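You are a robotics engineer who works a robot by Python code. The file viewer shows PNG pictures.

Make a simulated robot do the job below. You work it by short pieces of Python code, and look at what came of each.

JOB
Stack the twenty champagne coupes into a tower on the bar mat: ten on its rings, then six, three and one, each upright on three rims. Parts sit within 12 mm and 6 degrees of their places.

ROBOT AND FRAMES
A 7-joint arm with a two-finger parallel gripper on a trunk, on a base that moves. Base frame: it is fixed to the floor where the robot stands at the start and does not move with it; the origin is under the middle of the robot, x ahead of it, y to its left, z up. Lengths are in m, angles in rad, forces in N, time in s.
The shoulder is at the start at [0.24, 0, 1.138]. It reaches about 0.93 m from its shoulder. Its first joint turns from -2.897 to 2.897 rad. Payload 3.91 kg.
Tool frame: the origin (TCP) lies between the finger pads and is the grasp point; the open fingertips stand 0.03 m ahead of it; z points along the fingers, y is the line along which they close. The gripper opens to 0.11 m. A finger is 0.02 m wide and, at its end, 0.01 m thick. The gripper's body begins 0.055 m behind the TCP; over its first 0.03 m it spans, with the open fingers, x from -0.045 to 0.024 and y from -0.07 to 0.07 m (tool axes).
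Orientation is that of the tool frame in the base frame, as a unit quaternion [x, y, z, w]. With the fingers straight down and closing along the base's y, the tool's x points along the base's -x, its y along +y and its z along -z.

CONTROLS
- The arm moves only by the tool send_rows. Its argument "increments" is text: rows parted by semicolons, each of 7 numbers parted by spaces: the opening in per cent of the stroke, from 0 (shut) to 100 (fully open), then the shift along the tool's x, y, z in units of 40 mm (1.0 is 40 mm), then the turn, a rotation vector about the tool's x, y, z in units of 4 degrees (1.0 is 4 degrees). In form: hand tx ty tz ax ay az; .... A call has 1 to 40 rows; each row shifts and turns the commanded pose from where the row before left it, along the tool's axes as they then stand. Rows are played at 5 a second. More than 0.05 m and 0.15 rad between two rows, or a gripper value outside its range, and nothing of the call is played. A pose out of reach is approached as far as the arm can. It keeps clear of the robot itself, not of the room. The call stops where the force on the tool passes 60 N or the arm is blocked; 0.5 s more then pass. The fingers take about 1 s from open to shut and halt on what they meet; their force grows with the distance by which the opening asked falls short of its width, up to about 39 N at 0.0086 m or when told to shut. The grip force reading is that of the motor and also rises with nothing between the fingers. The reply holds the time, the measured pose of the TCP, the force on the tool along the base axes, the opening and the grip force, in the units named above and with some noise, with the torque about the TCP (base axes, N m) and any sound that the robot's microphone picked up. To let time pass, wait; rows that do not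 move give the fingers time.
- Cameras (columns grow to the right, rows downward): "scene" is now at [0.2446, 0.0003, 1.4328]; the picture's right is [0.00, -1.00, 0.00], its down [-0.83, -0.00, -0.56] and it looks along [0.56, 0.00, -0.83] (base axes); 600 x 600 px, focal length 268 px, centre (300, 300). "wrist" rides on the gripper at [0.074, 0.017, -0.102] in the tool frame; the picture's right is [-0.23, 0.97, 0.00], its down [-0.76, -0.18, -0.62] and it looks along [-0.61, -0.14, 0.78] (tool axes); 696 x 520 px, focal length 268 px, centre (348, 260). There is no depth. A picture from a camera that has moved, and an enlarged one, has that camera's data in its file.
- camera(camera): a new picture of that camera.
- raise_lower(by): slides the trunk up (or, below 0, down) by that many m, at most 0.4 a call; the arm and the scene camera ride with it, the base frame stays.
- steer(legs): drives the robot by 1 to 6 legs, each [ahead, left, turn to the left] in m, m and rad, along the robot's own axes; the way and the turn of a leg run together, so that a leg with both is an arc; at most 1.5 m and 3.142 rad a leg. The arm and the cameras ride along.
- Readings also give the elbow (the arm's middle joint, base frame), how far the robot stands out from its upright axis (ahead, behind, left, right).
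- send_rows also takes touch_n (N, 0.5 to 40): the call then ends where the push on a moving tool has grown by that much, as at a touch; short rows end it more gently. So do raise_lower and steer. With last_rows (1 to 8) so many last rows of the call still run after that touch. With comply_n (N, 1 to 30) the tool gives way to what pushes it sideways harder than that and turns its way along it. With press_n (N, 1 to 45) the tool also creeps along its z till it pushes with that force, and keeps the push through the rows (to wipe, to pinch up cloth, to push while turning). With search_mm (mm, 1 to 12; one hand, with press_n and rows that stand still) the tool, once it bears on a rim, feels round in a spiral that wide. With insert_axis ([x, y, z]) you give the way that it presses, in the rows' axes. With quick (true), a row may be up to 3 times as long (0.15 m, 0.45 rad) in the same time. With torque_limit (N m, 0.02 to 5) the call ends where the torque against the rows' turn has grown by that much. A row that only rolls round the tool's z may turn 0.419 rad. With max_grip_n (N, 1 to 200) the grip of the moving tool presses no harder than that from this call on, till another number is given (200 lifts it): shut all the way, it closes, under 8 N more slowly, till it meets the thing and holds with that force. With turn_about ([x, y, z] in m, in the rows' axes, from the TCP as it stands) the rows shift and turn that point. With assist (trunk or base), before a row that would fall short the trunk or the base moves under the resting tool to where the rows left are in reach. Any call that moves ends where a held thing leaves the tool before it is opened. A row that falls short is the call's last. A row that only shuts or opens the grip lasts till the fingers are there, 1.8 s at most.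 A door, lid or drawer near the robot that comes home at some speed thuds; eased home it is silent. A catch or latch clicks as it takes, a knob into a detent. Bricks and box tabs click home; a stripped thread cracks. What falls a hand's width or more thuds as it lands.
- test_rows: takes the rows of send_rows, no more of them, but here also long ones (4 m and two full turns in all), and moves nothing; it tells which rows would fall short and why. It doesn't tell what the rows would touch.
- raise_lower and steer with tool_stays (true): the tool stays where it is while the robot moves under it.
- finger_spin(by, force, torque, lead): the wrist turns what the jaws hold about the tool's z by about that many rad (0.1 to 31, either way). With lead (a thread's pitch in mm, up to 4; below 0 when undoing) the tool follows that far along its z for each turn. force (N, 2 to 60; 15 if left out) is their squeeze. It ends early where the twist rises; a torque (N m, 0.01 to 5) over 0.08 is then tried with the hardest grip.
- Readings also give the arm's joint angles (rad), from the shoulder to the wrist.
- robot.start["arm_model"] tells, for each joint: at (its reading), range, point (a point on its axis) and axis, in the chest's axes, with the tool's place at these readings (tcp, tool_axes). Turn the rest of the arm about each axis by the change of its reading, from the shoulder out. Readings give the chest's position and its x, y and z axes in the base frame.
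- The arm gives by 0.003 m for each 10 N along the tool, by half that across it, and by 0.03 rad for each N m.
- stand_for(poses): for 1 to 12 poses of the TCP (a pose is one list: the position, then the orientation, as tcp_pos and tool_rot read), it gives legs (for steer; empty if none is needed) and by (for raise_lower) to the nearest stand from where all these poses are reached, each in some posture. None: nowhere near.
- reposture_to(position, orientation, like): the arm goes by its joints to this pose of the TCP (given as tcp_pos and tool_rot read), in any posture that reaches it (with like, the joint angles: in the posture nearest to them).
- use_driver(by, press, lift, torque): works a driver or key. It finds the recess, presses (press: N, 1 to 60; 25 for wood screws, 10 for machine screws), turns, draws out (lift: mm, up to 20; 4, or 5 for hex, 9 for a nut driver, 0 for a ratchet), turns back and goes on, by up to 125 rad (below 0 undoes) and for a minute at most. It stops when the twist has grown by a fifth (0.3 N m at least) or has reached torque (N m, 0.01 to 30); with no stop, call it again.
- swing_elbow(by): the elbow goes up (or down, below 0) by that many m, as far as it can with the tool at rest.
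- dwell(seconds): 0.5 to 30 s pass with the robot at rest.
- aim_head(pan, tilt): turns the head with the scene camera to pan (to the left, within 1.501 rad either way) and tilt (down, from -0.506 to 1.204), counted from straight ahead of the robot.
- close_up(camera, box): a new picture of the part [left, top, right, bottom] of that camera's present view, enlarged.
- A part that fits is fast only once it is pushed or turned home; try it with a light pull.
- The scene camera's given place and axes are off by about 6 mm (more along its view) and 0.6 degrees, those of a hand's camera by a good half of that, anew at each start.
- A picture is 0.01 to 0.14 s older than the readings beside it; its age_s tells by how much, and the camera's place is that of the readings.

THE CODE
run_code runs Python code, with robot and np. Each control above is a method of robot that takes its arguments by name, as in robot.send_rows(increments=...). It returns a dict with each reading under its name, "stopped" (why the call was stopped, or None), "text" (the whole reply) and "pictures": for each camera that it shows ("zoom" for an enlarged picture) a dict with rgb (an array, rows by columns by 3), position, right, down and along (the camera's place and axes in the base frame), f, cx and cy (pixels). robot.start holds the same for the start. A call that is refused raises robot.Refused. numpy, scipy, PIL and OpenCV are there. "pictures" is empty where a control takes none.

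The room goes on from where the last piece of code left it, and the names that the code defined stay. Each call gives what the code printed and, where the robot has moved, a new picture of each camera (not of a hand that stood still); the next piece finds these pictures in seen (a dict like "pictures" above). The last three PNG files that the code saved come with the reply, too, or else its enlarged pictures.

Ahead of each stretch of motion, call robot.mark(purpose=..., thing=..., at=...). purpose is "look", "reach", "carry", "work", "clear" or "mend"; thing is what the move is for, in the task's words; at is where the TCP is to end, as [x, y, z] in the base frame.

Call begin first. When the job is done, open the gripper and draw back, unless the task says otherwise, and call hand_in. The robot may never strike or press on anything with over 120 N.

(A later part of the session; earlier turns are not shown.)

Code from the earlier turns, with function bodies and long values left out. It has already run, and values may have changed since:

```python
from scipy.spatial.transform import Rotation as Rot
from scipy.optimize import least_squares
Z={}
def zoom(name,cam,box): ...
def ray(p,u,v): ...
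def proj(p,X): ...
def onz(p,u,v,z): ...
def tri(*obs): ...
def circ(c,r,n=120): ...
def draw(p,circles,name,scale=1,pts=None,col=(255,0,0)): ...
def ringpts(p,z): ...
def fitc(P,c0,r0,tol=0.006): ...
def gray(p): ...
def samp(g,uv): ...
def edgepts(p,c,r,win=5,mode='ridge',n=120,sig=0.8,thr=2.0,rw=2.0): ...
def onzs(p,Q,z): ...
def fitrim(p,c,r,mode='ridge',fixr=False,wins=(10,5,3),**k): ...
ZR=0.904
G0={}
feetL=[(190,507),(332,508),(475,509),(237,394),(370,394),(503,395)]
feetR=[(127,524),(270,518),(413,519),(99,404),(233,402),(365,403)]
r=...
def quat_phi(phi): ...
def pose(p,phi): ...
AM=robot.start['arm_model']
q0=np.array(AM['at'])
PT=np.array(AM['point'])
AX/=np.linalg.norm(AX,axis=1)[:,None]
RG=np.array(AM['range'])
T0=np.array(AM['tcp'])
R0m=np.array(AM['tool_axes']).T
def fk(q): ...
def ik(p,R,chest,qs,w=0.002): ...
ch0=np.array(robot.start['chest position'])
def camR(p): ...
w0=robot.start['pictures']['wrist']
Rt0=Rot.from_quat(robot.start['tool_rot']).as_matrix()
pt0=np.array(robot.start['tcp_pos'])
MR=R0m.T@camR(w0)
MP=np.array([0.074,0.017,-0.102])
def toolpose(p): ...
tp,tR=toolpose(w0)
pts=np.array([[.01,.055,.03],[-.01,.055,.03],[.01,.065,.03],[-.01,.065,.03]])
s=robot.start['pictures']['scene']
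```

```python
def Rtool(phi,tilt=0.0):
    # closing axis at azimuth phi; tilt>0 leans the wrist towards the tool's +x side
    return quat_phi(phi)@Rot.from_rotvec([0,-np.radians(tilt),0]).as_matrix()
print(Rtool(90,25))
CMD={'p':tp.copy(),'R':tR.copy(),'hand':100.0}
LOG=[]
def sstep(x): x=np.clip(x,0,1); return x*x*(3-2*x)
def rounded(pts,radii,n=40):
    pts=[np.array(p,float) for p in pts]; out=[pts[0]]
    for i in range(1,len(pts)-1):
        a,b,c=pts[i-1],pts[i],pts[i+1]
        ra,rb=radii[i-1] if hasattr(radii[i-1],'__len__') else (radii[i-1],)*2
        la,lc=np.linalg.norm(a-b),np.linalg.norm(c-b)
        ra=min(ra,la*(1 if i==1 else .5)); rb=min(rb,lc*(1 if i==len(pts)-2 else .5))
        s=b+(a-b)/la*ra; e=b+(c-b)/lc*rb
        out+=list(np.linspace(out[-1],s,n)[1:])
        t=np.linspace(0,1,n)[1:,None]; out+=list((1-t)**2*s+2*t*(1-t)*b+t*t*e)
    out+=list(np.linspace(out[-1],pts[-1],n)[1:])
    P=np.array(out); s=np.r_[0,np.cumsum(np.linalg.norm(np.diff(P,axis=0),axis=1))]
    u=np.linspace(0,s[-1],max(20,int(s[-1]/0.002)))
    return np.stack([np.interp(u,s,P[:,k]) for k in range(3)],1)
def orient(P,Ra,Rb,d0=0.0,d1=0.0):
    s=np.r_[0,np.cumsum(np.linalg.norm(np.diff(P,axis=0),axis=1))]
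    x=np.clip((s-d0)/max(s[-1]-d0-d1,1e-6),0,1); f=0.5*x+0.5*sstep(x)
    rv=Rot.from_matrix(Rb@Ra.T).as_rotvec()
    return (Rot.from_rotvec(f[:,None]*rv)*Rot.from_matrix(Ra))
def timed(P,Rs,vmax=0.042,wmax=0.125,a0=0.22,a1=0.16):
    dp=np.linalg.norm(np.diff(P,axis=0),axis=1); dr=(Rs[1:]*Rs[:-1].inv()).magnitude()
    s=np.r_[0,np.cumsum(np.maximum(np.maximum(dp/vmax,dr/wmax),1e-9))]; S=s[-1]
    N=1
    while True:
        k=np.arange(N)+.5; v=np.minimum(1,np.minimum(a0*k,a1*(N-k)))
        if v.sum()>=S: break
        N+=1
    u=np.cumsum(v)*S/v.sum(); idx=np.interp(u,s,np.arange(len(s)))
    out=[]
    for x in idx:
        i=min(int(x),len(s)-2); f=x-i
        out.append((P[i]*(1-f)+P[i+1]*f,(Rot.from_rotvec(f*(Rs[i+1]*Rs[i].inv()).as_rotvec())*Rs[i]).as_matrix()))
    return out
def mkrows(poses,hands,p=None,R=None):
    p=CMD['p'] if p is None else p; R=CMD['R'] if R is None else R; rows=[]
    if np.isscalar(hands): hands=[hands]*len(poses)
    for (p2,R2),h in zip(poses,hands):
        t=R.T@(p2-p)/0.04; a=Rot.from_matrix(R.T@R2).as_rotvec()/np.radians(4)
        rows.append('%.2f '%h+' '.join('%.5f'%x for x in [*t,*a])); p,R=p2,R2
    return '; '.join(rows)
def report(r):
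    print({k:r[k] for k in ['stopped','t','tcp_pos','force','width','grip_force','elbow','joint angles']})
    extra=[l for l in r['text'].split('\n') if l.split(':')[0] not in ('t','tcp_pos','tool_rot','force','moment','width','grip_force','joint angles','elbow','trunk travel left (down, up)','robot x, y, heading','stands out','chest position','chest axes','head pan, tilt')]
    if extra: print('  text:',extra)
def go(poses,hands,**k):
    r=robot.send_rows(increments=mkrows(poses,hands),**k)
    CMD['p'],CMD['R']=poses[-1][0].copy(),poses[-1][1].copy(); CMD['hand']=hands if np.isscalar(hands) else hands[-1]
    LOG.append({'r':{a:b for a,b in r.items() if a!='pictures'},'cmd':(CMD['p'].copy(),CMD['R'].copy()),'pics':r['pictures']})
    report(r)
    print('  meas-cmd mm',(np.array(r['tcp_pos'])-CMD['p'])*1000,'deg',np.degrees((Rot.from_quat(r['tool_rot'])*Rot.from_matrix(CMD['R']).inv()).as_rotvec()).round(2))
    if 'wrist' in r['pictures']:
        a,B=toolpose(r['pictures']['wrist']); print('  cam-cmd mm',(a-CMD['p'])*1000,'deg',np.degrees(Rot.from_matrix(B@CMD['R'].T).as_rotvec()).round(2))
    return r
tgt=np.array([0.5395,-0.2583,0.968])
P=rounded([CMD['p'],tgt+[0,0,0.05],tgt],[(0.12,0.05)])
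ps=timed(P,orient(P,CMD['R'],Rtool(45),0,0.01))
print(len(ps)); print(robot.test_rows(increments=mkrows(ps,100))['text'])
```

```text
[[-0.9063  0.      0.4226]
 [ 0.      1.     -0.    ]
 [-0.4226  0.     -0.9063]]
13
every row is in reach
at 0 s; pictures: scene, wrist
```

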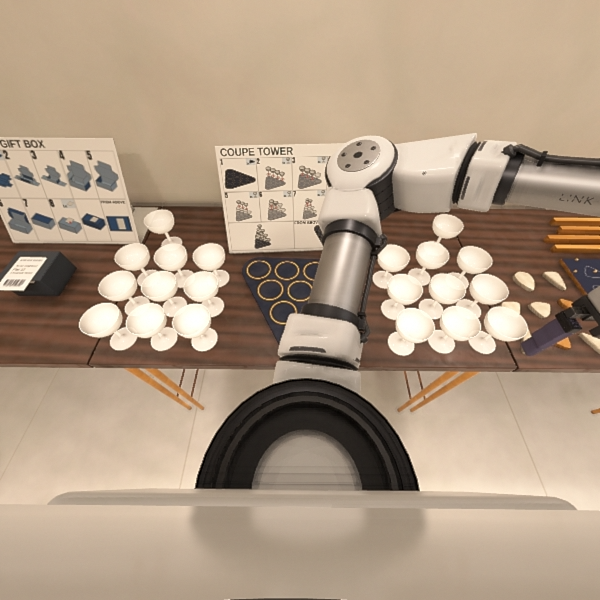

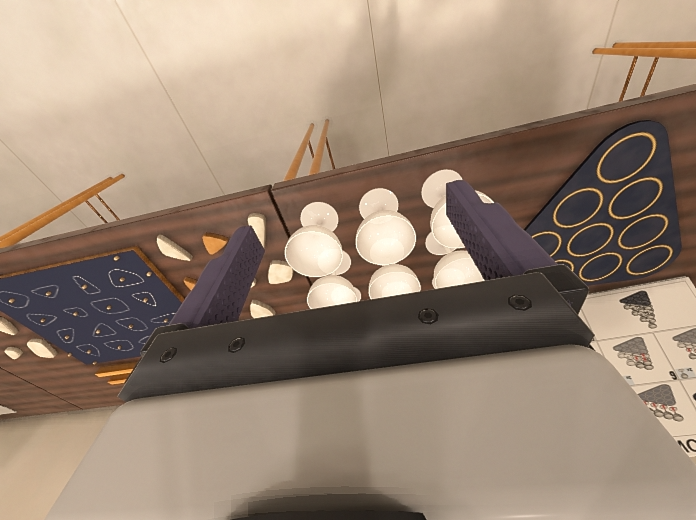

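```python
robot.mark(purpose='reach',thing='champagne coupe 1',at=[0.5395,-0.2583,0.919])
r=go(ps,100)
print(r['text'])
```

```text
{'stopped': None, 't': 3.1, 'tcp_pos': [0.54, -0.2594, 0.969], 'force': [-0.3, -0.7, 0.6], 'width': 0.1101, 'grip_force': 0.2, 'elbow': [0.5889, 0.099, 1.1383], 'joint angles': [-0.374, 1.555, 1.466, 2.175, -1.618, -1.665, -1.021]}
  text: ["joints allow a turn about the tool's z of: [4.014, -1.92]"]
  meas-cmd mm [ 0.5 -1.1  1. ] deg [-0.06  0.15  0.18]
t: 3.1
tcp_pos: [0.54, -0.2594, 0.969]
tool_rot: [0.381, 0.924, -0.001, -0.001]
force: [-0.3, -0.7, 0.6]
moment: [0.02, 0.01, 0.01]
width: 0.1101
grip_force: 0.2
joint angles: [-0.374, 1.555, 1.466, 2.175, -1.618, -1.665, -1.021]
elbow: [0.5889, 0.099, 1.1383]
joints allow a turn about the tool's z of: [4.014, -1.92]
trunk travel left (down, up): [-0.653, 0.029]
robot x, y, heading: [0.0022, 0.0007, -0.002]
stands out: [0.645, 0.34, 0.34, 0.34]
chest position: [0.1399, -0.0006, 1.1404]
chest axes: [[1.0, 0.0, 0.0001], [0.0, 1.0, 0.0], [-0.0001, 0.0, 1.0]]
head pan, tilt: [0.003, 0.974]
at 3 s; pictures: scene, wrist
```

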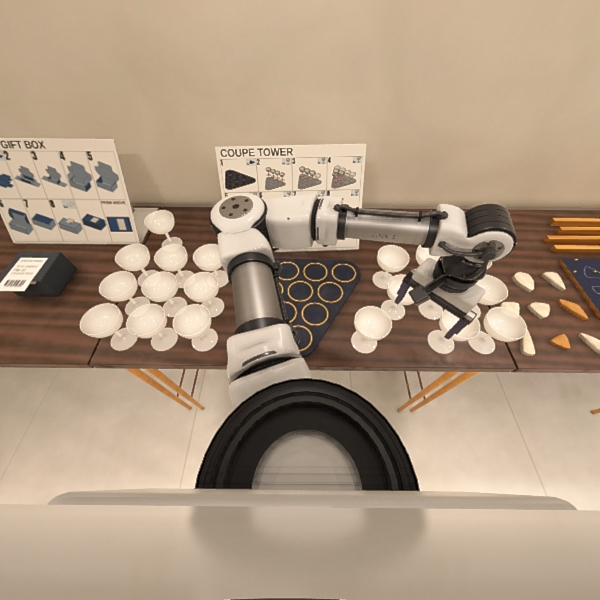

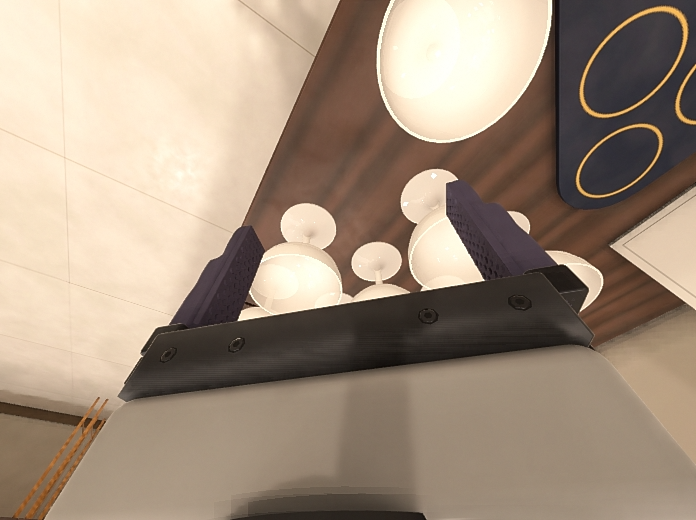

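```python
S1=seen['scene'];W1=seen['wrist']
a,B=toolpose(W1);print(a,a-CMD['p'],np.degrees(Rot.from_matrix(B@CMD['R'].T).as_rotvec()))
print({k:v for k,v in S1.items() if k!='rgb'})
zoom('L1','scene',[70,195,240,365])
zoom('w1a','wrist',[360,0,696,250])
zoom('w1b','wrist',[230,160,530,330])
zoom('m1','scene',[260,245,400,385])
zoom('R1','scene',[345,195,535,385])
c,r_,n,Q=fitrim(Z['R1'],onz(S1,372,321,ZR),0.0405);print(c,r_,n)
for i in range(10):
    c,r_,n,Q=fitrim(Z['L1'],G0['L%d'%i],0.0405,wins=(4,3));print(i,(c-G0['L%d'%i])*1000,n)
```

```text
[ 0.5403 -0.258   0.9682] [0.0008 0.0003 0.0002] [-0.0557 -0.0165  0.2335]
{'position': array([0.2445, 0.0004, 1.4348]), 'right': array([ 0.0038, -1.    ,  0.    ]), 'down': array([-0.8274, -0.0031, -0.5616]), 'along': array([ 0.5616,  0.0021, -0.8274]), 'f': 267.9, 'cx': 300.0, 'cy': 300.0, 'age_s': 0.033}
[ 0.5462 -0.1648  0.904 ] 0.040481360975284035 115
0 [-0.1215  0.1186  0.    ] 120
1 [-0.049   0.0985  0.    ] 120
2 [-0.1016  0.0856  0.    ] 119
3 [-0.0145  0.1551  0.    ] 112
4 [-0.0689  0.151   0.    ] 109
5 [-0.0896  0.0985  0.    ] 115
6 [-0.1062  0.1461  0.    ] 110
7 [-0.1195  0.0761  0.    ] 105
8 [-0.1679  0.3451  0.    ] 89
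9 [-0.0763  0.1341  0.    ] 75
at 3 s; pictures: 030_zoom.png, 031_zoom.png, 032_zoom.png
```

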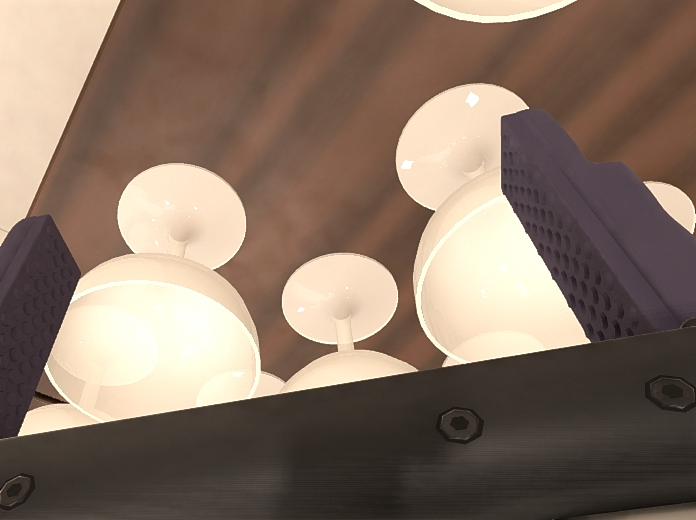

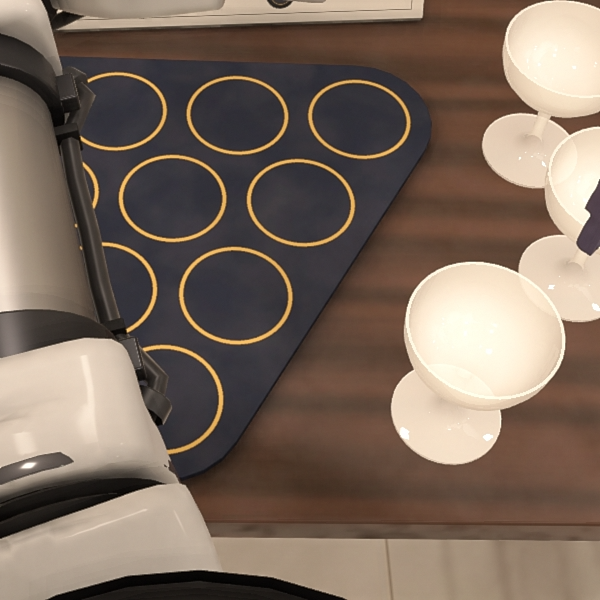

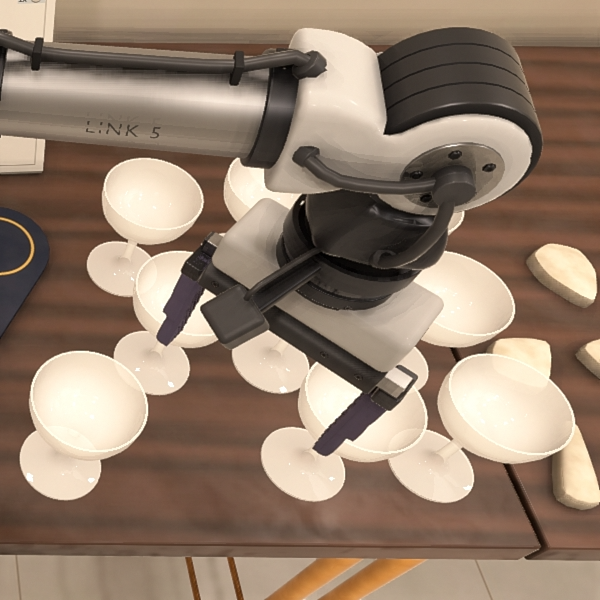

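```python
CAL={'wrist':np.zeros(6),'scene':np.zeros(6)}
def corr(p,cam,d=None):
    d=CAL[cam] if d is None else d
    R=camR(p); R2=R@Rot.from_rotvec(d[3:]).as_matrix()
    q=dict(p); q['position']=np.array(p['position'])+R@d[:3]; q['right'],q['down'],q['along']=R2.T; return q
PAR={'zr':0.904,'rr':0.0405,'zf':0.801,'rf':0.0333,'zm':0.8025,'rm':0.035,'mx':0.7030,'my':0.001,'mth':np.radians(-2.0),'pitch':0.0865}
LAT={'A0':(1,1.5),'A1':(1,.5),'A2':(1,-.5),'A3':(1,-1.5),'B0':(0,1),'B1':(0,0),'B2':(0,-1),'C0':(-1,.5),'C1':(-1,-.5),'D0':(-2,0)}
def latxy(ab,P=None,pitch=None):
    P=P or PAR; pitch=pitch or P['pitch']; c,s=np.cos(P['mth']),np.sin(P['mth']); a,b=ab[0]*pitch*np.sqrt(3)/2,ab[1]*pitch
    return np.array([P['mx']+c*a-s*b,P['my']+s*a+c*b])
GX={k:v[:2].copy() for k,v in G0.items()}; GX['R0b']=np.array([0.5462,-0.1648])
OBS=[]
def meta(p): return {k:v for k,v in p.items() if k!='rgb'}
def circle_of(kind,key,P=None,G=None):
    P=P or PAR; G=G or GX
    if kind=='rim': return np.r_[G[key],P['zr']],P['rr']
    if kind=='foot': return np.r_[G[key],P['zf']],P['rf']
    return np.r_[latxy(LAT[key],P),P['zm']],P['rm']
def addobs(p,cam,kind,key,minn=25,wins=(12,5,3),verbose=False):
    pc=corr(p,cam); c,r=circle_of(kind,key)
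    if (np.array(c)-pc['position'])@pc['along']<0.03: return
    px=p['f']/np.linalg.norm(c-pc['position'])*0.001   # px per mm
    if kind=='ring':
        pp=dict(pc); a=p['rgb'].astype(float); pp['rgb']=np.clip(a[...,0]-a[...,2],0,255)[...,None]
        o=fitrim(pp,c,r,fixr=False,wins=[max(3,px*w) for w in (7,3,2)],thr=25,rw=max(2,2.2*px),sig=max(.8,.6*px))
    elif kind=='rim': o=fitrim(pc,c,r,fixr=False,wins=[max(3,px*w) for w in (5,2.5,1.3)],thr=2.5,rw=max(2,1.3*px),sig=max(.8,.3*px))
    else: o=fitrim(pc,c,r,mode='out',fixr=False,wins=[max(3,px*w) for w in (5,2.5,1.3)],thr=12)
    if o is None: return
    c2,r2,n,Q=o; e=np.linalg.norm(onzs(pc,Q,c[2])[:,:2]-c2[:2],axis=1)-r2; Q=Q[abs(e)<0.0006]
    ok=len(Q)>=minn and abs(r2-r)<0.0018
    if verbose: print(kind,key,len(Q),((c2-c)[:2]*1000).round(1),round(r2*1000,2),ok)
    if ok: OBS.append((meta(p),cam,kind,key,Q[::3]))
    return c2,r2,len(Q)
for i in range(10):
    addobs(Z['L0'],'scene','rim','L%d'%i); addobs(Z['R0'],'scene','rim','R%d'%i)
for i in range(6):
    addobs(Z['L0'],'scene','foot','L%d'%i); addobs(Z['R0'],'scene','foot','R%d'%i)
for k in ['A0','A1','A2','B0','B1','C0']: addobs(Z['s_mat'],'scene','ring',k,verbose=True)
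for k in ['A1','A2','A3','B1','B2','C0','C1','D0']: addobs(Z['m1'],'scene','ring',k,verbose=True)
for k in ['A0','A1','B0','B1','B2','C0','C1','D0']: addobs(Z['w_mat'],'wrist','ring',k,verbose=True)
for k in ['B2','A3']: addobs(Z['w1a'],'wrist','ring',k,verbose=True)
for kind in ['rim','foot']:
    addobs(Z['m1'],'scene',kind,'R0b',verbose=True)
    for k in ['R0','R1','R2']: addobs(Z['w_gl'],'wrist',kind,k,verbose=True)
    for k in ['R1','R3']: addobs(Z['w1b'],'wrist',kind,k,verbose=True)
addobs(Z['w1b'],'wrist','foot','R4',verbose=True);addobs(Z['w1a'],'wrist','rim','R0b',verbose=True)
def BA(verbose=True):
    pk=list(PAR); gk=sorted({o[3] for o in OBS if o[2]!='ring'})
    x0=np.r_[CAL['wrist'],CAL['scene'],[PAR[k] for k in pk],np.concatenate([GX[k] for k in gk])]
    def un(x): return {'wrist':x[:6],'scene':x[6:12]},dict(zip(pk,x[12:12+len(pk)])),{k:x[12+len(pk)+2*i:14+len(pk)+2*i] for i,k in enumerate(gk)}
    def res(x,split=False):
        C,P,G=un(x); out=[]; cache={}
        for m,cam,kind,key,Q in OBS:
            kk=(cam,tuple(m['position']),tuple(m['along']),m['cx'],m['cy'])
            if kk not in cache: cache[kk]=corr(m,cam,C[cam])
            pc=cache[kk]; c,r=circle_of(kind,key,P,G)
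            out.append((np.linalg.norm(onzs(pc,Q,c[2])[:,:2]-c[:2],axis=1)-r)/(0.0008 if kind!='foot' else 0.0014))
        if split: return out
        return np.concatenate(out+[C['wrist']/np.r_[[.002]*3,[.004]*3],C['scene']/np.r_[.005,.005,.01,[.008]*3]])
    s=least_squares(res,x0,x_scale=0.001)
    C,P,G=un(s.x); CAL.update(C);PAR.update(P);GX.update(G)
    if verbose:
        sd=np.sqrt(np.diag(np.linalg.inv(s.jac.T@s.jac)))
        print('wrist',C['wrist'][:3]*1000,np.degrees(C['wrist'][3:]),'sd',sd[:3]*1000);print('scene',C['scene'][:3]*1000,np.degrees(C['scene'][3:]))
        print({k:(round(float(v),5),round(float(sd[12+i]),5)) for i,(k,v) in enumerate(P.items())})
        e=res(s.x,True); print('rms',np.sqrt(np.mean(np.concatenate(e)**2))*0.8,'worst',sorted([(round(float(np.sqrt(np.mean(a**2))*.8),2),o[1],o[2],o[3]) for a,o in zip(e,OBS)])[-4:])
BA(); print({k:v.round(4).tolist() for k,v in GX.items()})
```

```text
ring A0 120 [3.4 1.3] 35.16 True
ring A1 120 [3.1 0.5] 35.13 True
ring A2 64 [ 2.7 -0.3] 35.16 True
ring B0 120 [2.7 1. ] 35.25 True
ring B1 102 [2.4 0.3] 35.22 True
ring C0 98 [2.  0.7] 35.14 True
ring A1 88 [2.9 0.7] 35.17 True
ring A2 120 [ 2.6 -0.1] 35.1 True
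ring A3 120 [ 2.2 -0.7] 35.09 True
ring B1 120 [2.3 0.3] 35.22 True
ring B2 120 [ 1.9 -0.3] 35.19 True
ring C0 52 [1.8 0.9] 35.24 True
ring C1 120 [1.6 0. ] 35.14 True
ring D0 66 [1.1 0.5] 35.24 True
ring A0 120 [-5.5 -1.3] 34.47 True
ring A1 120 [-4.5 -0.5] 34.51 True
ring B0 120 [-4.2 -1. ] 34.62 True
ring B1 120 [-3.3 -0.3] 34.67 True
ring B2 56 [-2.5  0.5] 34.52 True
ring C0 120 [-3.1 -0.7] 34.63 True
ring C1 120 [-2.3 -0.2] 34.68 True
ring D0 120 [-2.3 -0.6] 34.78 True
ring B2 107 [1.2 2.2] 34.99 True
ring A3 120 [1.3 2.5] 34.83 True
rim R0b 118 [0.  0.1] 40.64 True
rim R0 50 [-0.9 -1.2] 40.19 True
rim R1 113 [0.4 0. ] 40.15 True
rim R2 118 [1.7 0.9] 40.22 True
rim R1 61 [3.9 3.7] 39.93 True
rim R3 43 [0.7 2.4] 39.69 True
foot R0b 83 [-0.2  0.6] 33.1 True
foot R0 76 [-0.8 -1.2] 32.65 True
foot R1 82 [ 0.4 -0.3] 32.7 True
foot R2 87 [1.6 0.3] 32.77 True
foot R1 95 [3.7 2.8] 32.65 True
foot R3 71 [1.3 2.3] 32.51 True
foot R4 117 [2.4 3.6] 32.77 True
rim R0b 79 [ 1.9 -2.5] 39.93 True
wrist [-0.4727 -0.2242 -0.5424] [-0.374   0.0556  0.2671] sd [0.9563 1.3085 1.5678]
scene [2.106  1.4475 4.6445] [ 0.1583 -0.1067 -0.3959]
{'zr': (0.90189, 0.00197), 'rr': (0.04057, 9e-05), 'zf': (0.79934, 0.00202), 'rf': (0.03324, 9e-05), 'zm': (0.80534, 0.00209), 'rm': (0.03484, 9e-05), 'mx': (0.70394, 0.00149), 'my': (0.00084, 0.00096), 'mth': (-0.02966, 0.00299), 'pitch': (0.08635, 0.00021)}
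rms 0.23473075738399532 worst [(0.39, 'wrist', 'rim', 'R1'), (0.41, 'scene', 'rim', 'R6'), (0.44, 'scene', 'rim', 'R0b'), (0.88, 'wrist', 'rim', 'R0b')]
{'L0': [0.5497, 0.4551], 'L1': [0.5498, 0.3507], 'L2': [0.55, 0.2464], 'L3': [0.6491, 0.4554], 'L4': [0.6494, 0.351], 'L5': [0.6494, 0.2465], 'L6': [0.7487, 0.4557], 'L7': [0.7489, 0.3513], 'L8': [0.7506, 0.2478], 'L9': [0.8955, 0.428], 'R0': [0.544, -0.2592], 'R1': [0.5506, -0.3636], 'R2': [0.5508, -0.468], 'R3': [0.6471, -0.258], 'R4': [0.6499, -0.3638], 'R5': [0.65, -0.4677], 'R6': [0.7525, -0.2494], 'R7': [0.7644, -0.3585], 'R8': [0.7489, -0.4675], 'R9': [0.885, -0.4365], 'R0b': [0.5494, -0.1662]}
at 3 s; pictures: none, as the robot has not moved
```

```python
tgt=np.r_[GX['R0b']-[0.0008,0.0003],0.950]
robot.mark(purpose='reach',thing='champagne coupe 1',at=[*map(float,GX['R0b']),0.917])
P=rounded([CMD['p'],tgt+[0,0,0.018],tgt],[(0.05,0.018)])
r=go(timed(P,orient(P,CMD['R'],Rtool(45))),100)
p=zoom('w2','wrist',[220,40,500,290])
a,B=toolpose(p);print('cam-cmd',(a-CMD['p'])*1000,np.degrees(Rot.from_matrix(B@CMD['R'].T).as_rotvec()))
addobs(p,'wrist','rim','R0b',verbose=True);addobs(p,'wrist','foot','R0b',verbose=True)
draw(corr(p,'wrist'),[circle_of('rim','R0b'),circle_of('foot','R0b')],'a.png',1.3)
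```

```text
{'stopped': None, 't': 5.3, 'tcp_pos': [0.5503, -0.1672, 0.9515], 'force': [0.1, -0.2, -0.1], 'width': 0.1101, 'grip_force': 0.0, 'elbow': [0.544, 0.1945, 1.1217], 'joint angles': [-0.665, 1.515, 1.494, 2.321, -1.583, -1.663, -0.874]}
  text: ["joints allow a turn about the tool's z of: [3.84, -2.094]"]
  meas-cmd mm [ 1.6736 -0.7343  1.5   ] deg [-0.06  0.15  0.18]
cam-cmd [1.4443 0.2972 1.2162] [-0.0578  0.0691  0.2571]
rim R0b 120 [0.8 4.6] 40.88 True
foot R0b 48 [0.7 4.8] 32.8 True
at 5 s; pictures: scene, wrist, a.png
```

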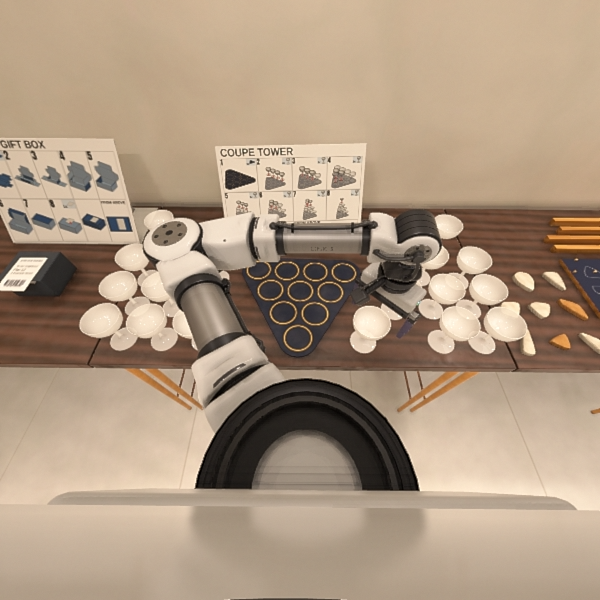

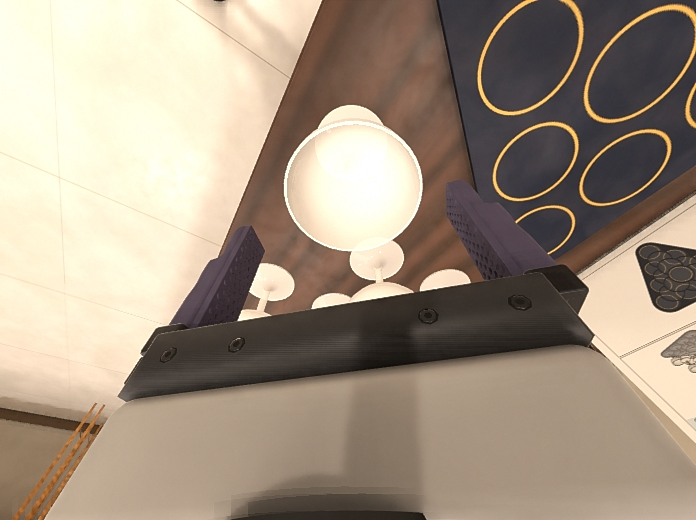

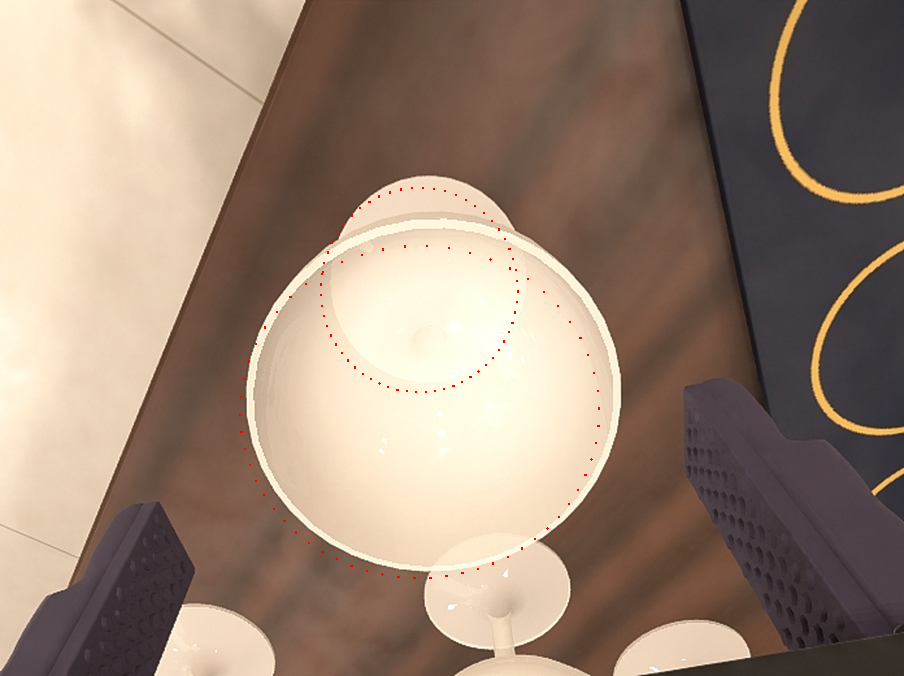

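```python
OBS[:]=[o for o in OBS if o[3]!='R0b']
GX['R0c']=GX['R0b']+[0.0008,0.0046]
addobs(p,'wrist','rim','R0c',verbose=True);addobs(p,'wrist','foot','R0c',verbose=True)
p2=zoom('m2','scene',[235,240,400,375])
addobs(p2,'scene','rim','R0c',verbose=True);addobs(p2,'scene','foot','R0c',verbose=True)
for k in LAT: addobs(p2,'scene','ring',k,minn=100)
p3=zoom('w2b','wrist',[450,0,696,260])
for k in ['C1','B1','B2','A2','A3']: addobs(p3,'wrist','ring',k,verbose=True)
p4=zoom('w2c','wrist',[230,220,490,330])
for k in ['R1','R3','R4']: addobs(p4,'wrist','foot',k,verbose=True)
BA(); print(GX['R0c'])
pc=corr(p,'wrist')
# profile of the bowl from the scene camera
p5=zoom('prof','scene',[130,200,195,265]); pc5=corr(p5,'scene')
def prof(z,a=0.044): return 0.0413*np.sqrt(np.clip(1-((z)/a)**2,0,1))
draw(pc5,[(np.r_[GX['L9'],PAR['zr']-d],prof(d)) for d in [0,.01,.02,.03,.036,.04]]+[circle_of('foot','L9')],'a.png',1.3)
```

```text
rim R0c 120 [0. 0.] 40.88 True
foot R0c 47 [-0.1  0.1] 32.82 True
rim R0c 117 [-0.6 -1.4] 40.53 True
foot R0c 83 [-0.7 -1. ] 33.01 True
ring C1 104 [0.5 1.1] 34.82 True
ring B1 97 [0.5 1.1] 34.9 True
ring B2 120 [0.6 1.1] 34.92 True
ring A2 120 [0.6 1. ] 34.83 True
ring A3 67 [0.6 0.7] 35.03 True
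foot R1 82 [-0.1  0.5] 33.77 True
foot R3 89 [0.9 0.5] 33.07 True
foot R4 46 [-0.   1.8] 32.78 True
wrist [ 0.3197 -0.4169 -0.3816] [-0.3228 -0.0217  0.4989] sd [0.5606 1.2501 1.5326]
scene [-2.5457 -0.3215  3.3358] [ 0.1422  0.0966 -0.1524]
{'zr': (0.90124, 0.00194), 'rr': (0.04074, 6e-05), 'zf': (0.79818, 0.00195), 'rf': (0.03339, 7e-05), 'zm': (0.8035, 0.00197), 'rm': (0.03506, 5e-05), 'mx': (0.70726, 0.00065), 'my': (0.0026, 0.00047), 'mth': (-0.03456, 0.00123), 'pitch': (0.0869, 0.00011)}
rms 0.18305134514587676 worst [(0.34, 'scene', 'rim', 'L8'), (0.36, 'wrist', 'rim', 'R3'), (0.37, 'wrist', 'foot', 'R4'), (0.38, 'scene', 'rim', 'R6')]
[ 0.5509 -0.1611]
at 5 s; pictures: a.png
```

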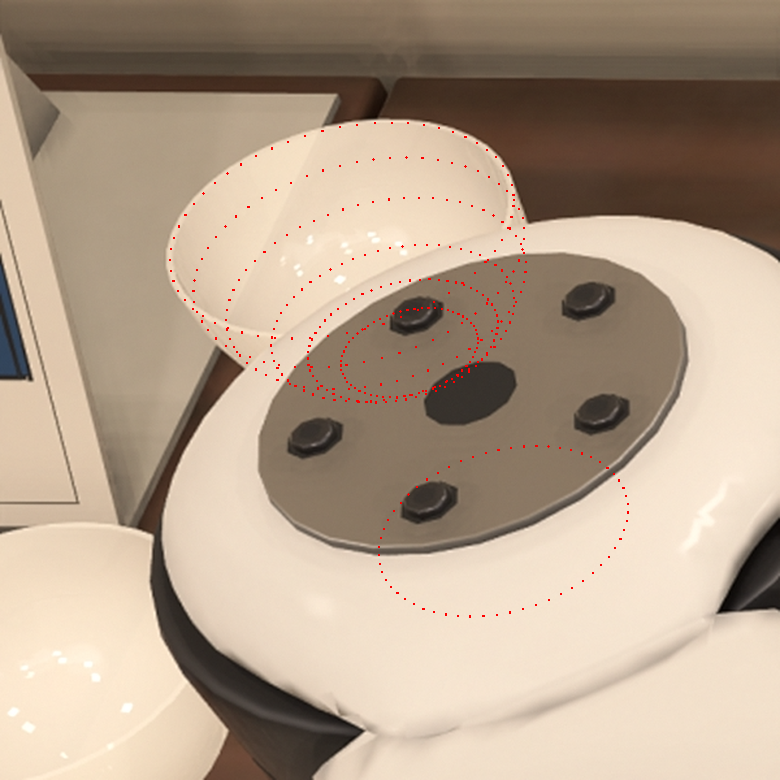

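```python
draw(corr(Z['g3'],'scene'),[(np.r_[GX['L9'],PAR['zr']-d],prof(d)) for d in [0,.01,.02,.03,.036,.04]]+[circle_of('foot','L9')],'b.png',1.2)
def sync():
    p=robot.camera(camera='wrist')['pictures']['wrist']; a,B=toolpose(p)
    d=a-CMD['p']; print('  pose-cmd mm',(d*1000).round(2),np.degrees(Rot.from_matrix(B@CMD['R'].T).as_rotvec()).round(2))
    CMD['p'],CMD['R']=a,B; return p
_=sync()
DG=0.015
tgt=np.r_[GX['R0c'],PAR['zr']+DG]
P=rounded([CMD['p'],tgt+[0,0,0.018],tgt],[(0.015,0.012)])
ps=timed(P,orient(P,CMD['R'],Rtool(45),0,0.01),a0=0.2,a1=0.12)
hands=list(np.linspace(100,90,len(ps)))
r=go(ps+[ps[-1]],hands+[0],max_grip_n=12)
_=sync()
def fit3(p,c,r,n=160):
    # free 3D position of a level circle of known radius
    c=np.array(c,float); px=p['f']/np.linalg.norm(c-p['position'])*0.001
    for w in (5,2.5,1.3):
        Q=edgepts(p,c,r,max(3,px*w),'ridge',n=n,thr=2.5,rw=max(2,1.3*px),sig=max(.8,.3*px))
        c=least_squares(lambda x:np.linalg.norm(onzs(p,Q,x[2])[:,:2]-x[:2],axis=1)-r,c,loss='cauchy',f_scale=0.0003).x
    e=np.linalg.norm(onzs(p,Q,c[2])[:,:2]-c[:2],axis=1)-r
    return c,int((abs(e)<.0005).sum())
p=zoom('w3','wrist',[220,70,500,320]);pc=corr(p,'wrist')
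c,n=fit3(pc,np.r_[GX['R0c'],PAR['zr']],PAR['rr']);print(c,n,'in tool',CMD['R'].T@(c-CMD['p'])*1000)
draw(pc,[(c,PAR['rr']),circle_of('foot','R0c')],'a.png',1.3)
```

```text
pose-cmd mm [1.44 0.3  1.22] [-0.06  0.07  0.26]
{'stopped': None, 't': 8.3, 'tcp_pos': [0.551, -0.1618, 0.9158], 'force': [0.6, -0.7, 0.3], 'width': 0.0826, 'grip_force': 9.7, 'elbow': [0.5368, 0.1993, 1.1019], 'joint angles': [-0.688, 1.47, 1.585, 2.328, -1.485, -1.63, -0.848]}
  text: ["joints allow a turn about the tool's z of: [3.84, -2.094]"]
  meas-cmd mm [ 0.1339 -0.7042 -0.4426] deg [-0.09 -0.21 -0.28]
  pose-cmd mm [-0.04  0.98 -0.08] [-0.04 -0.31 -0.29]
[ 0.5499 -0.16    0.9017] 160 in tool [ 0.7987 -0.601  14.4271]
at 8 s; pictures: scene, wrist, b.png, a.png
```

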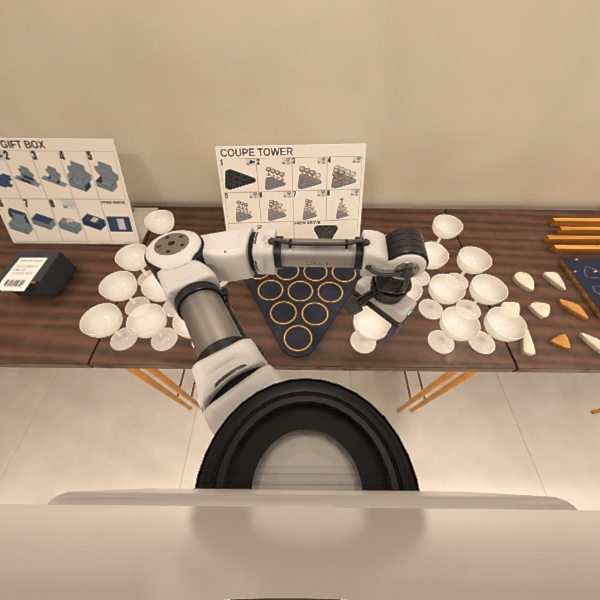

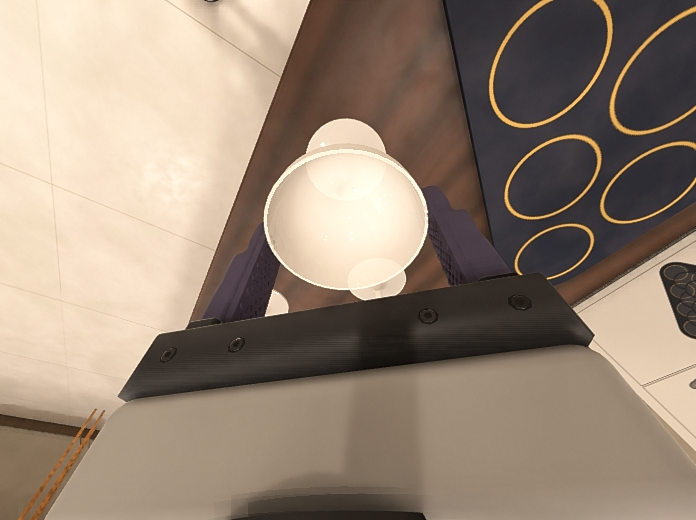

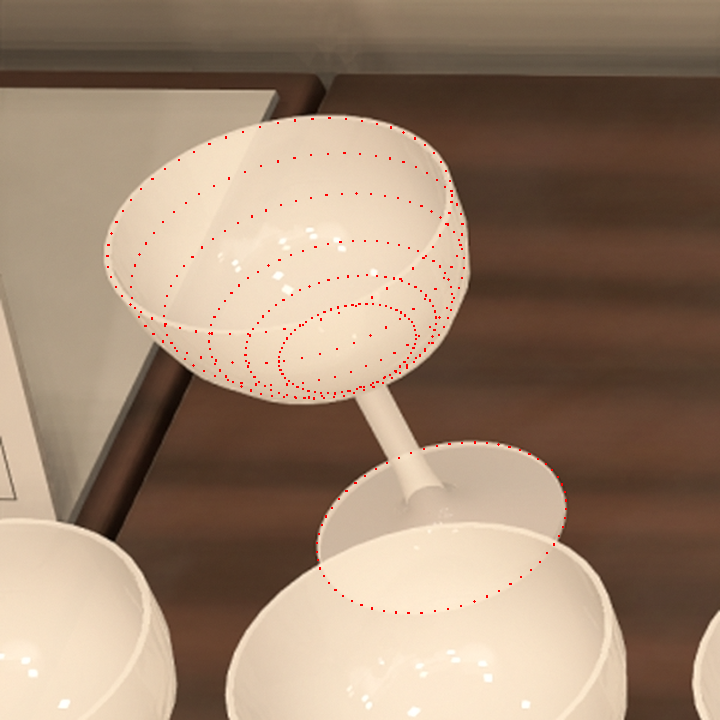

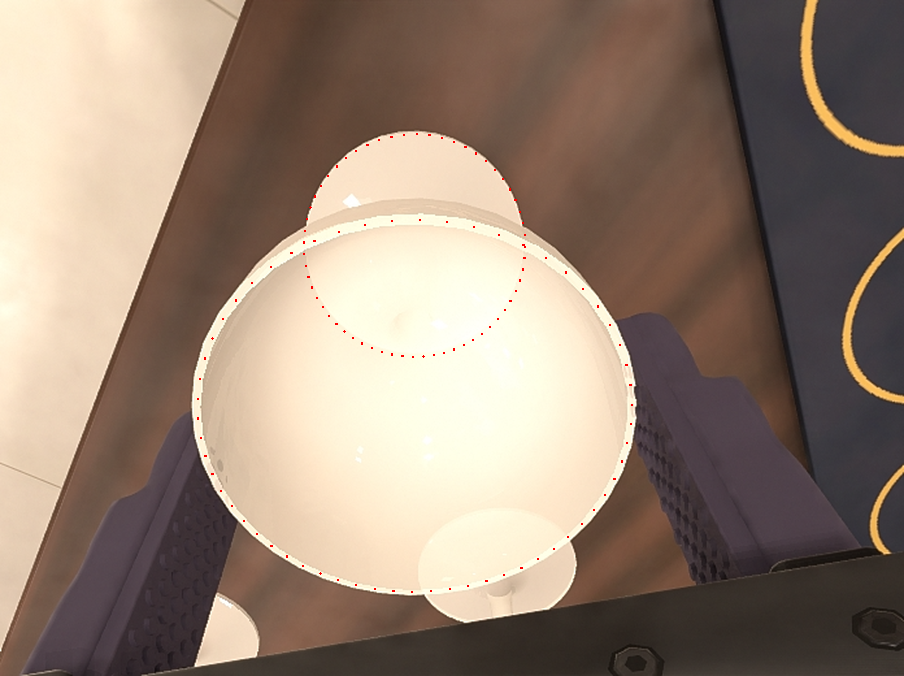

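```python
H=0.1045; ZT=PAR['zr']-H; ZM=PAR['zm']; PITCH=0.0880
def rprof(z):
    z=np.asarray(z,float); d=H-z
    r=np.where(d<0.047,0.0418*np.clip(1-(np.clip(d,0,1)/0.047)**2.3,0,1)**(1/2.1),0)
    r=np.maximum(r,0.005); r=np.maximum(r,np.interp(z,[0,0.004,0.011],[0.0336,0.0336,0.005]))
    return r
zz=np.linspace(0,H,106); rr_=rprof(zz)
DZ=np.arange(-0.15,0.1501,0.001); MS=np.arange(0.0005,0.0351,0.001)
DMIN=np.zeros((len(DZ),len(MS)))
S_=rr_[:,None]+rr_[None,:]; dzz=zz[:,None]-zz[None,:]
for i,dz in enumerate(DZ):
    e=(dzz+dz)**2
    for j,m in enumerate(MS):
        k=e<m*m
        DMIN[i,j]=(S_[k]+np.sqrt(m*m-e[k])).max() if k.any() else -1
def gclear(B,others):
    # B: n x 3 foot positions of the carried coupe
    out=np.full(len(B),0.035)
    for o in others:
        D=np.linalg.norm(B[:,:2]-o[:2],axis=1); i=np.clip(np.round((B[:,2]-o[2]+0.15)/0.001).astype(int),0,len(DZ)-1)
        out=np.minimum(out,(D[:,None]>=DMIN[i]).sum(1)*0.001)
    return out
zs_=np.linspace(0,H,36); rs_=rprof(zs_)
def pclear(X,others):
    X=np.asarray(X); sh=X.shape[:-1]; X=X.reshape(-1,3); out=np.full(len(X),1.0)
    for o in others:
        D=np.linalg.norm(X[:,:2]-o[:2],axis=1); z=X[:,2]-o[2]; k=(D<0.09)&(z<H+0.05)
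        if k.any(): out[k]=np.minimum(out[k],np.sqrt(np.maximum(D[k,None]-rs_,0)**2+(z[k,None]-zs_)**2).min(1))
    return out.reshape(sh)
def handpts(w):
    P=[]
    for s in (1,-1):
        for x in (-.01,0,.01):
            for z,t in ((.03,0),(.03,.01),(.022,.0105),(.015,.0105),(.008,.011),(.003,.018),(-.015,.02),(-.04,.027)): P.append([x,s*(w/2+t),z])
    for x in (-.045,-.01,.026):
        for y in np.linspace(-.085,.085,7): P.append([x,y,-.052])
    for dx in (-.02,.025):
        for dy in (-.025,.025): P.append([.074+dx,.017+dy,-.078])
    return np.array(P)
def hclear(P,Rs,w,others):
    hp=handpts(w); X=P[:,None,:]+np.einsum('nij,kj->nki',Rs.as_matrix(),hp)
    return pclear(X,others).min(1)
W={k:np.r_[v,ZT] for k,v in GX.items() if k not in('R0','R0b','R0c')}   # standing coupes: foot positions
def slot(k):
    if k in LAT: return np.r_[latxy(LAT[k],pitch=PITCH),ZM]
    lv,ab=UP[k]; return np.r_[latxy(ab,pitch=PITCH),ZM+lv*H]
UP={}
for n,ks in {'E0':('A0','A1','B0'),'E1':('A1','A2','B1'),'E2':('A2','A3','B2'),'F0':('B0','B1','C0'),'F1':('B1','B2','C1'),'G0':('C0','C1','D0')}.items(): UP[n]=(1,np.mean([LAT[k] for k in ks],0))
for n,ks in {'H0':('E0','E1','F0'),'H1':('E1','E2','F1'),'I0':('F0','F1','G0')}.items(): UP[n]=(2,np.mean([UP[k][1] for k in ks],0))
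UP['T']=(3,np.mean([UP[k][1] for k in ('H0','H1','I0')],0))
def plan_carry(p0,R0,p1,R1,off,others,hover=0.008,marg=0.02):
    # off: foot minus TCP (base axes, nearly vertical)
    best=None; p1h=p1+[0,0,hover]; dz=p1[2]-p0[2]
    for h1 in sorted({0.035,0.06,0.09,0.12,0.14,0.16,0.19}|{max(0.035,dz+a) for a in (0.0,0.035,0.06,0.09,0.14,0.17)}):
      for h2 in (0.035,0.06,0.09,0.12,0.14,0.16,0.19):
        for f1,f2,rh in ((.85,.85,.12),(.85,.5,.08),(.5,.85,.08),(.5,.5,.07),(.3,.3,.05)):
            P=rounded([p0,p0+[0,0,h1],p1+[0,0,h2],p1h],[(h1*f1,rh),(rh,(h2-hover)*f2)],n=14)
            s=np.r_[0,np.cumsum(np.linalg.norm(np.diff(P,axis=0),axis=1))]
            if best is not None and s[-1]>=best[0]: continue
            c=gclear(P+off,others)
            need=np.minimum(marg,np.minimum(c[0]-0.0015+0.2*s,np.maximum(c[-1],0.003)-0.0015+0.2*(s[-1]-s)))
            if (c>=need).all(): best=(s[-1],P,(h1,h2,f1,f2,rh),c)
    L,P,prm,c=best
    Rs=orient(P,R0,R1,0.02,0.03)
    hc=hclear(P,Rs,0.083,others)
    print('  carry',round(L,3),np.round(prm,3),'glass clr (mid)',c[15:-20].min(),'hand clr',hc.min().round(4))
    return timed(P,Rs,a0=0.16,a1=0.14)
def inhand(guess,name='a.png'):
    u=proj(corr(seen_w(),'wrist'),guess)[0]
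    p=robot.close_up(camera='wrist',box=[205,75,495,315])['pictures']['zoom'];pc=corr(p,'wrist')
    c,n=fit3(pc,guess,PAR['rr']); return c,n,p
def seen_w(): return robot.start['pictures']['wrist']
HOLD={'rim':CMD['R'].T@(c-CMD['p']),'z0':CMD['p'][2]}
def place_pose(k,R1,extra=(0,0)):
    s=slot(k); rim=np.r_[s[:2]+extra,s[2]+H]; return rim-R1@HOLD['rim']
R1=Rtool(45); p1=place_pose('A1',R1); print(p1,slot('A1'))
ps=plan_carry(CMD['p'],CMD['R'],p1,R1,np.array([0,0,-H-DG]),list(W.values()))
print(len(ps),robot.test_rows(increments=mkrows(ps,0))['text']); print(np.array([p for p,_ in ps]))
```

```text
[0.7859 0.0438 0.9224] [0.7849 0.0439 0.8035]
  carry 0.338 [0.035 0.035 0.85  0.85  0.12 ] glass clr (mid) 0.035 hand clr 1.0
15 every row is in reach
[[ 0.5508 -0.1601  0.9194]
 [ 0.5525 -0.1586  0.9288]
 [ 0.562  -0.1504  0.9388]
 [ 0.5783 -0.1363  0.9458]
 [ 0.6002 -0.1173  0.9504]
 [ 0.6271 -0.0939  0.953 ]
 [ 0.6579 -0.0673  0.954 ]
 [ 0.6886 -0.0406  0.9548]
 [ 0.7166 -0.0164  0.9552]
 [ 0.7402  0.0042  0.9542]
 [ 0.7595  0.0209  0.9518]
 [ 0.7742  0.0336  0.9476]
 [ 0.7836  0.0418  0.941 ]
 [ 0.7859  0.0438  0.9333]
 [ 0.7859  0.0438  0.9304]]
at 8 s; pictures: scene, wrist
```

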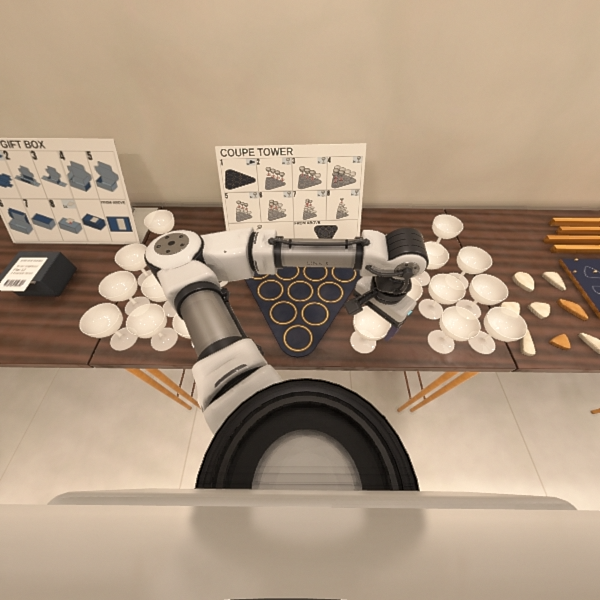

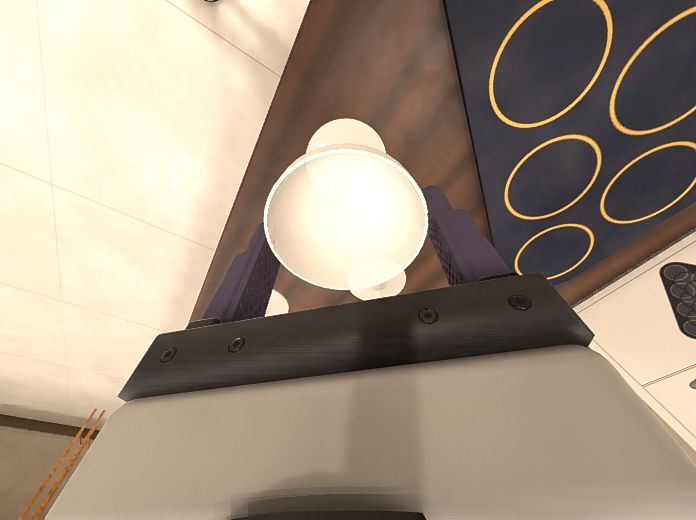

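```python
robot.mark(purpose='carry',thing='champagne coupe 1',at=p1.tolist())
r=go(ps,0)
_=sync()
def held(save=True):
    p=robot.close_up(camera='wrist',box=[205,85,495,315])['pictures']['zoom'];pc=corr(p,'wrist')
    a,B=toolpose(p)
    c,n=fit3(pc,a+B@HOLD['rim'],PAR['rr'])
    o=fitrim(pc,c-[0,0,PAR['zr']-PAR['zf']],PAR['rf'],mode='out',fixr=True,wins=(12,6,3),thr=12)
    t=B.T@(c-a)
    lean=None if o is None else ((o[0]-c)[:2]*1000).round(1)
    print('  rim',c.round(4),n,'in tool mm',(t*1000).round(1),'foot-rim mm',lean,None if o is None else o[2])
    return c,t,(None if o is None else o[0]),p
c,t,f,p=held()
print('slot',slot('A1'))
pa=zoom('w4','wrist',[100,0,696,300])
for k in LAT: addobs(pa,'wrist','ring',k,minn=70,verbose=True)
```

```text
{'stopped': None, 't': 11.7, 'tcp_pos': [0.7865, 0.0429, 0.9282], 'force': [0.4, 0.6, -1.1], 'width': 0.0825, 'grip_force': 9.8, 'elbow': [0.4931, 0.2565, 1.1145], 'joint angles': [-0.883, 1.491, 1.513, 1.616, -1.494, -1.637, 0.054]}
  text: ["joints allow a turn about the tool's z of: [2.967, -3.142]"]
  meas-cmd mm [ 0.5628 -0.9042 -2.2225] deg [0.19 0.17 0.08]
  pose-cmd mm [-0.36 -1.15 -2.6 ] [0.16 0.29 0.16]
  rim [0.7845 0.0427 0.9131] 160 in tool mm [ 0.7 -0.7 14.7] foot-rim mm [-0.3  0. ] 60
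slot [0.7849 0.0439 0.8035]
ring A0 86 [-2.2  0.7] 34.87 True
ring A1 57 [-2.2  1.2] 34.76 False
ring A3 48 [-1.9  1.8] 34.94 False
ring B0 78 [-1.8  0.8] 34.92 True
ring B1 120 [-1.7  1.2] 34.99 True
ring B2 120 [-1.6  1.5] 34.98 True
ring C0 61 [-1.3  1. ] 34.87 False
ring C1 82 [-1.2  1.3] 34.87 True
at 12 s; pictures: scene, wrist, 049_zoom.png, 050_zoom.png
```

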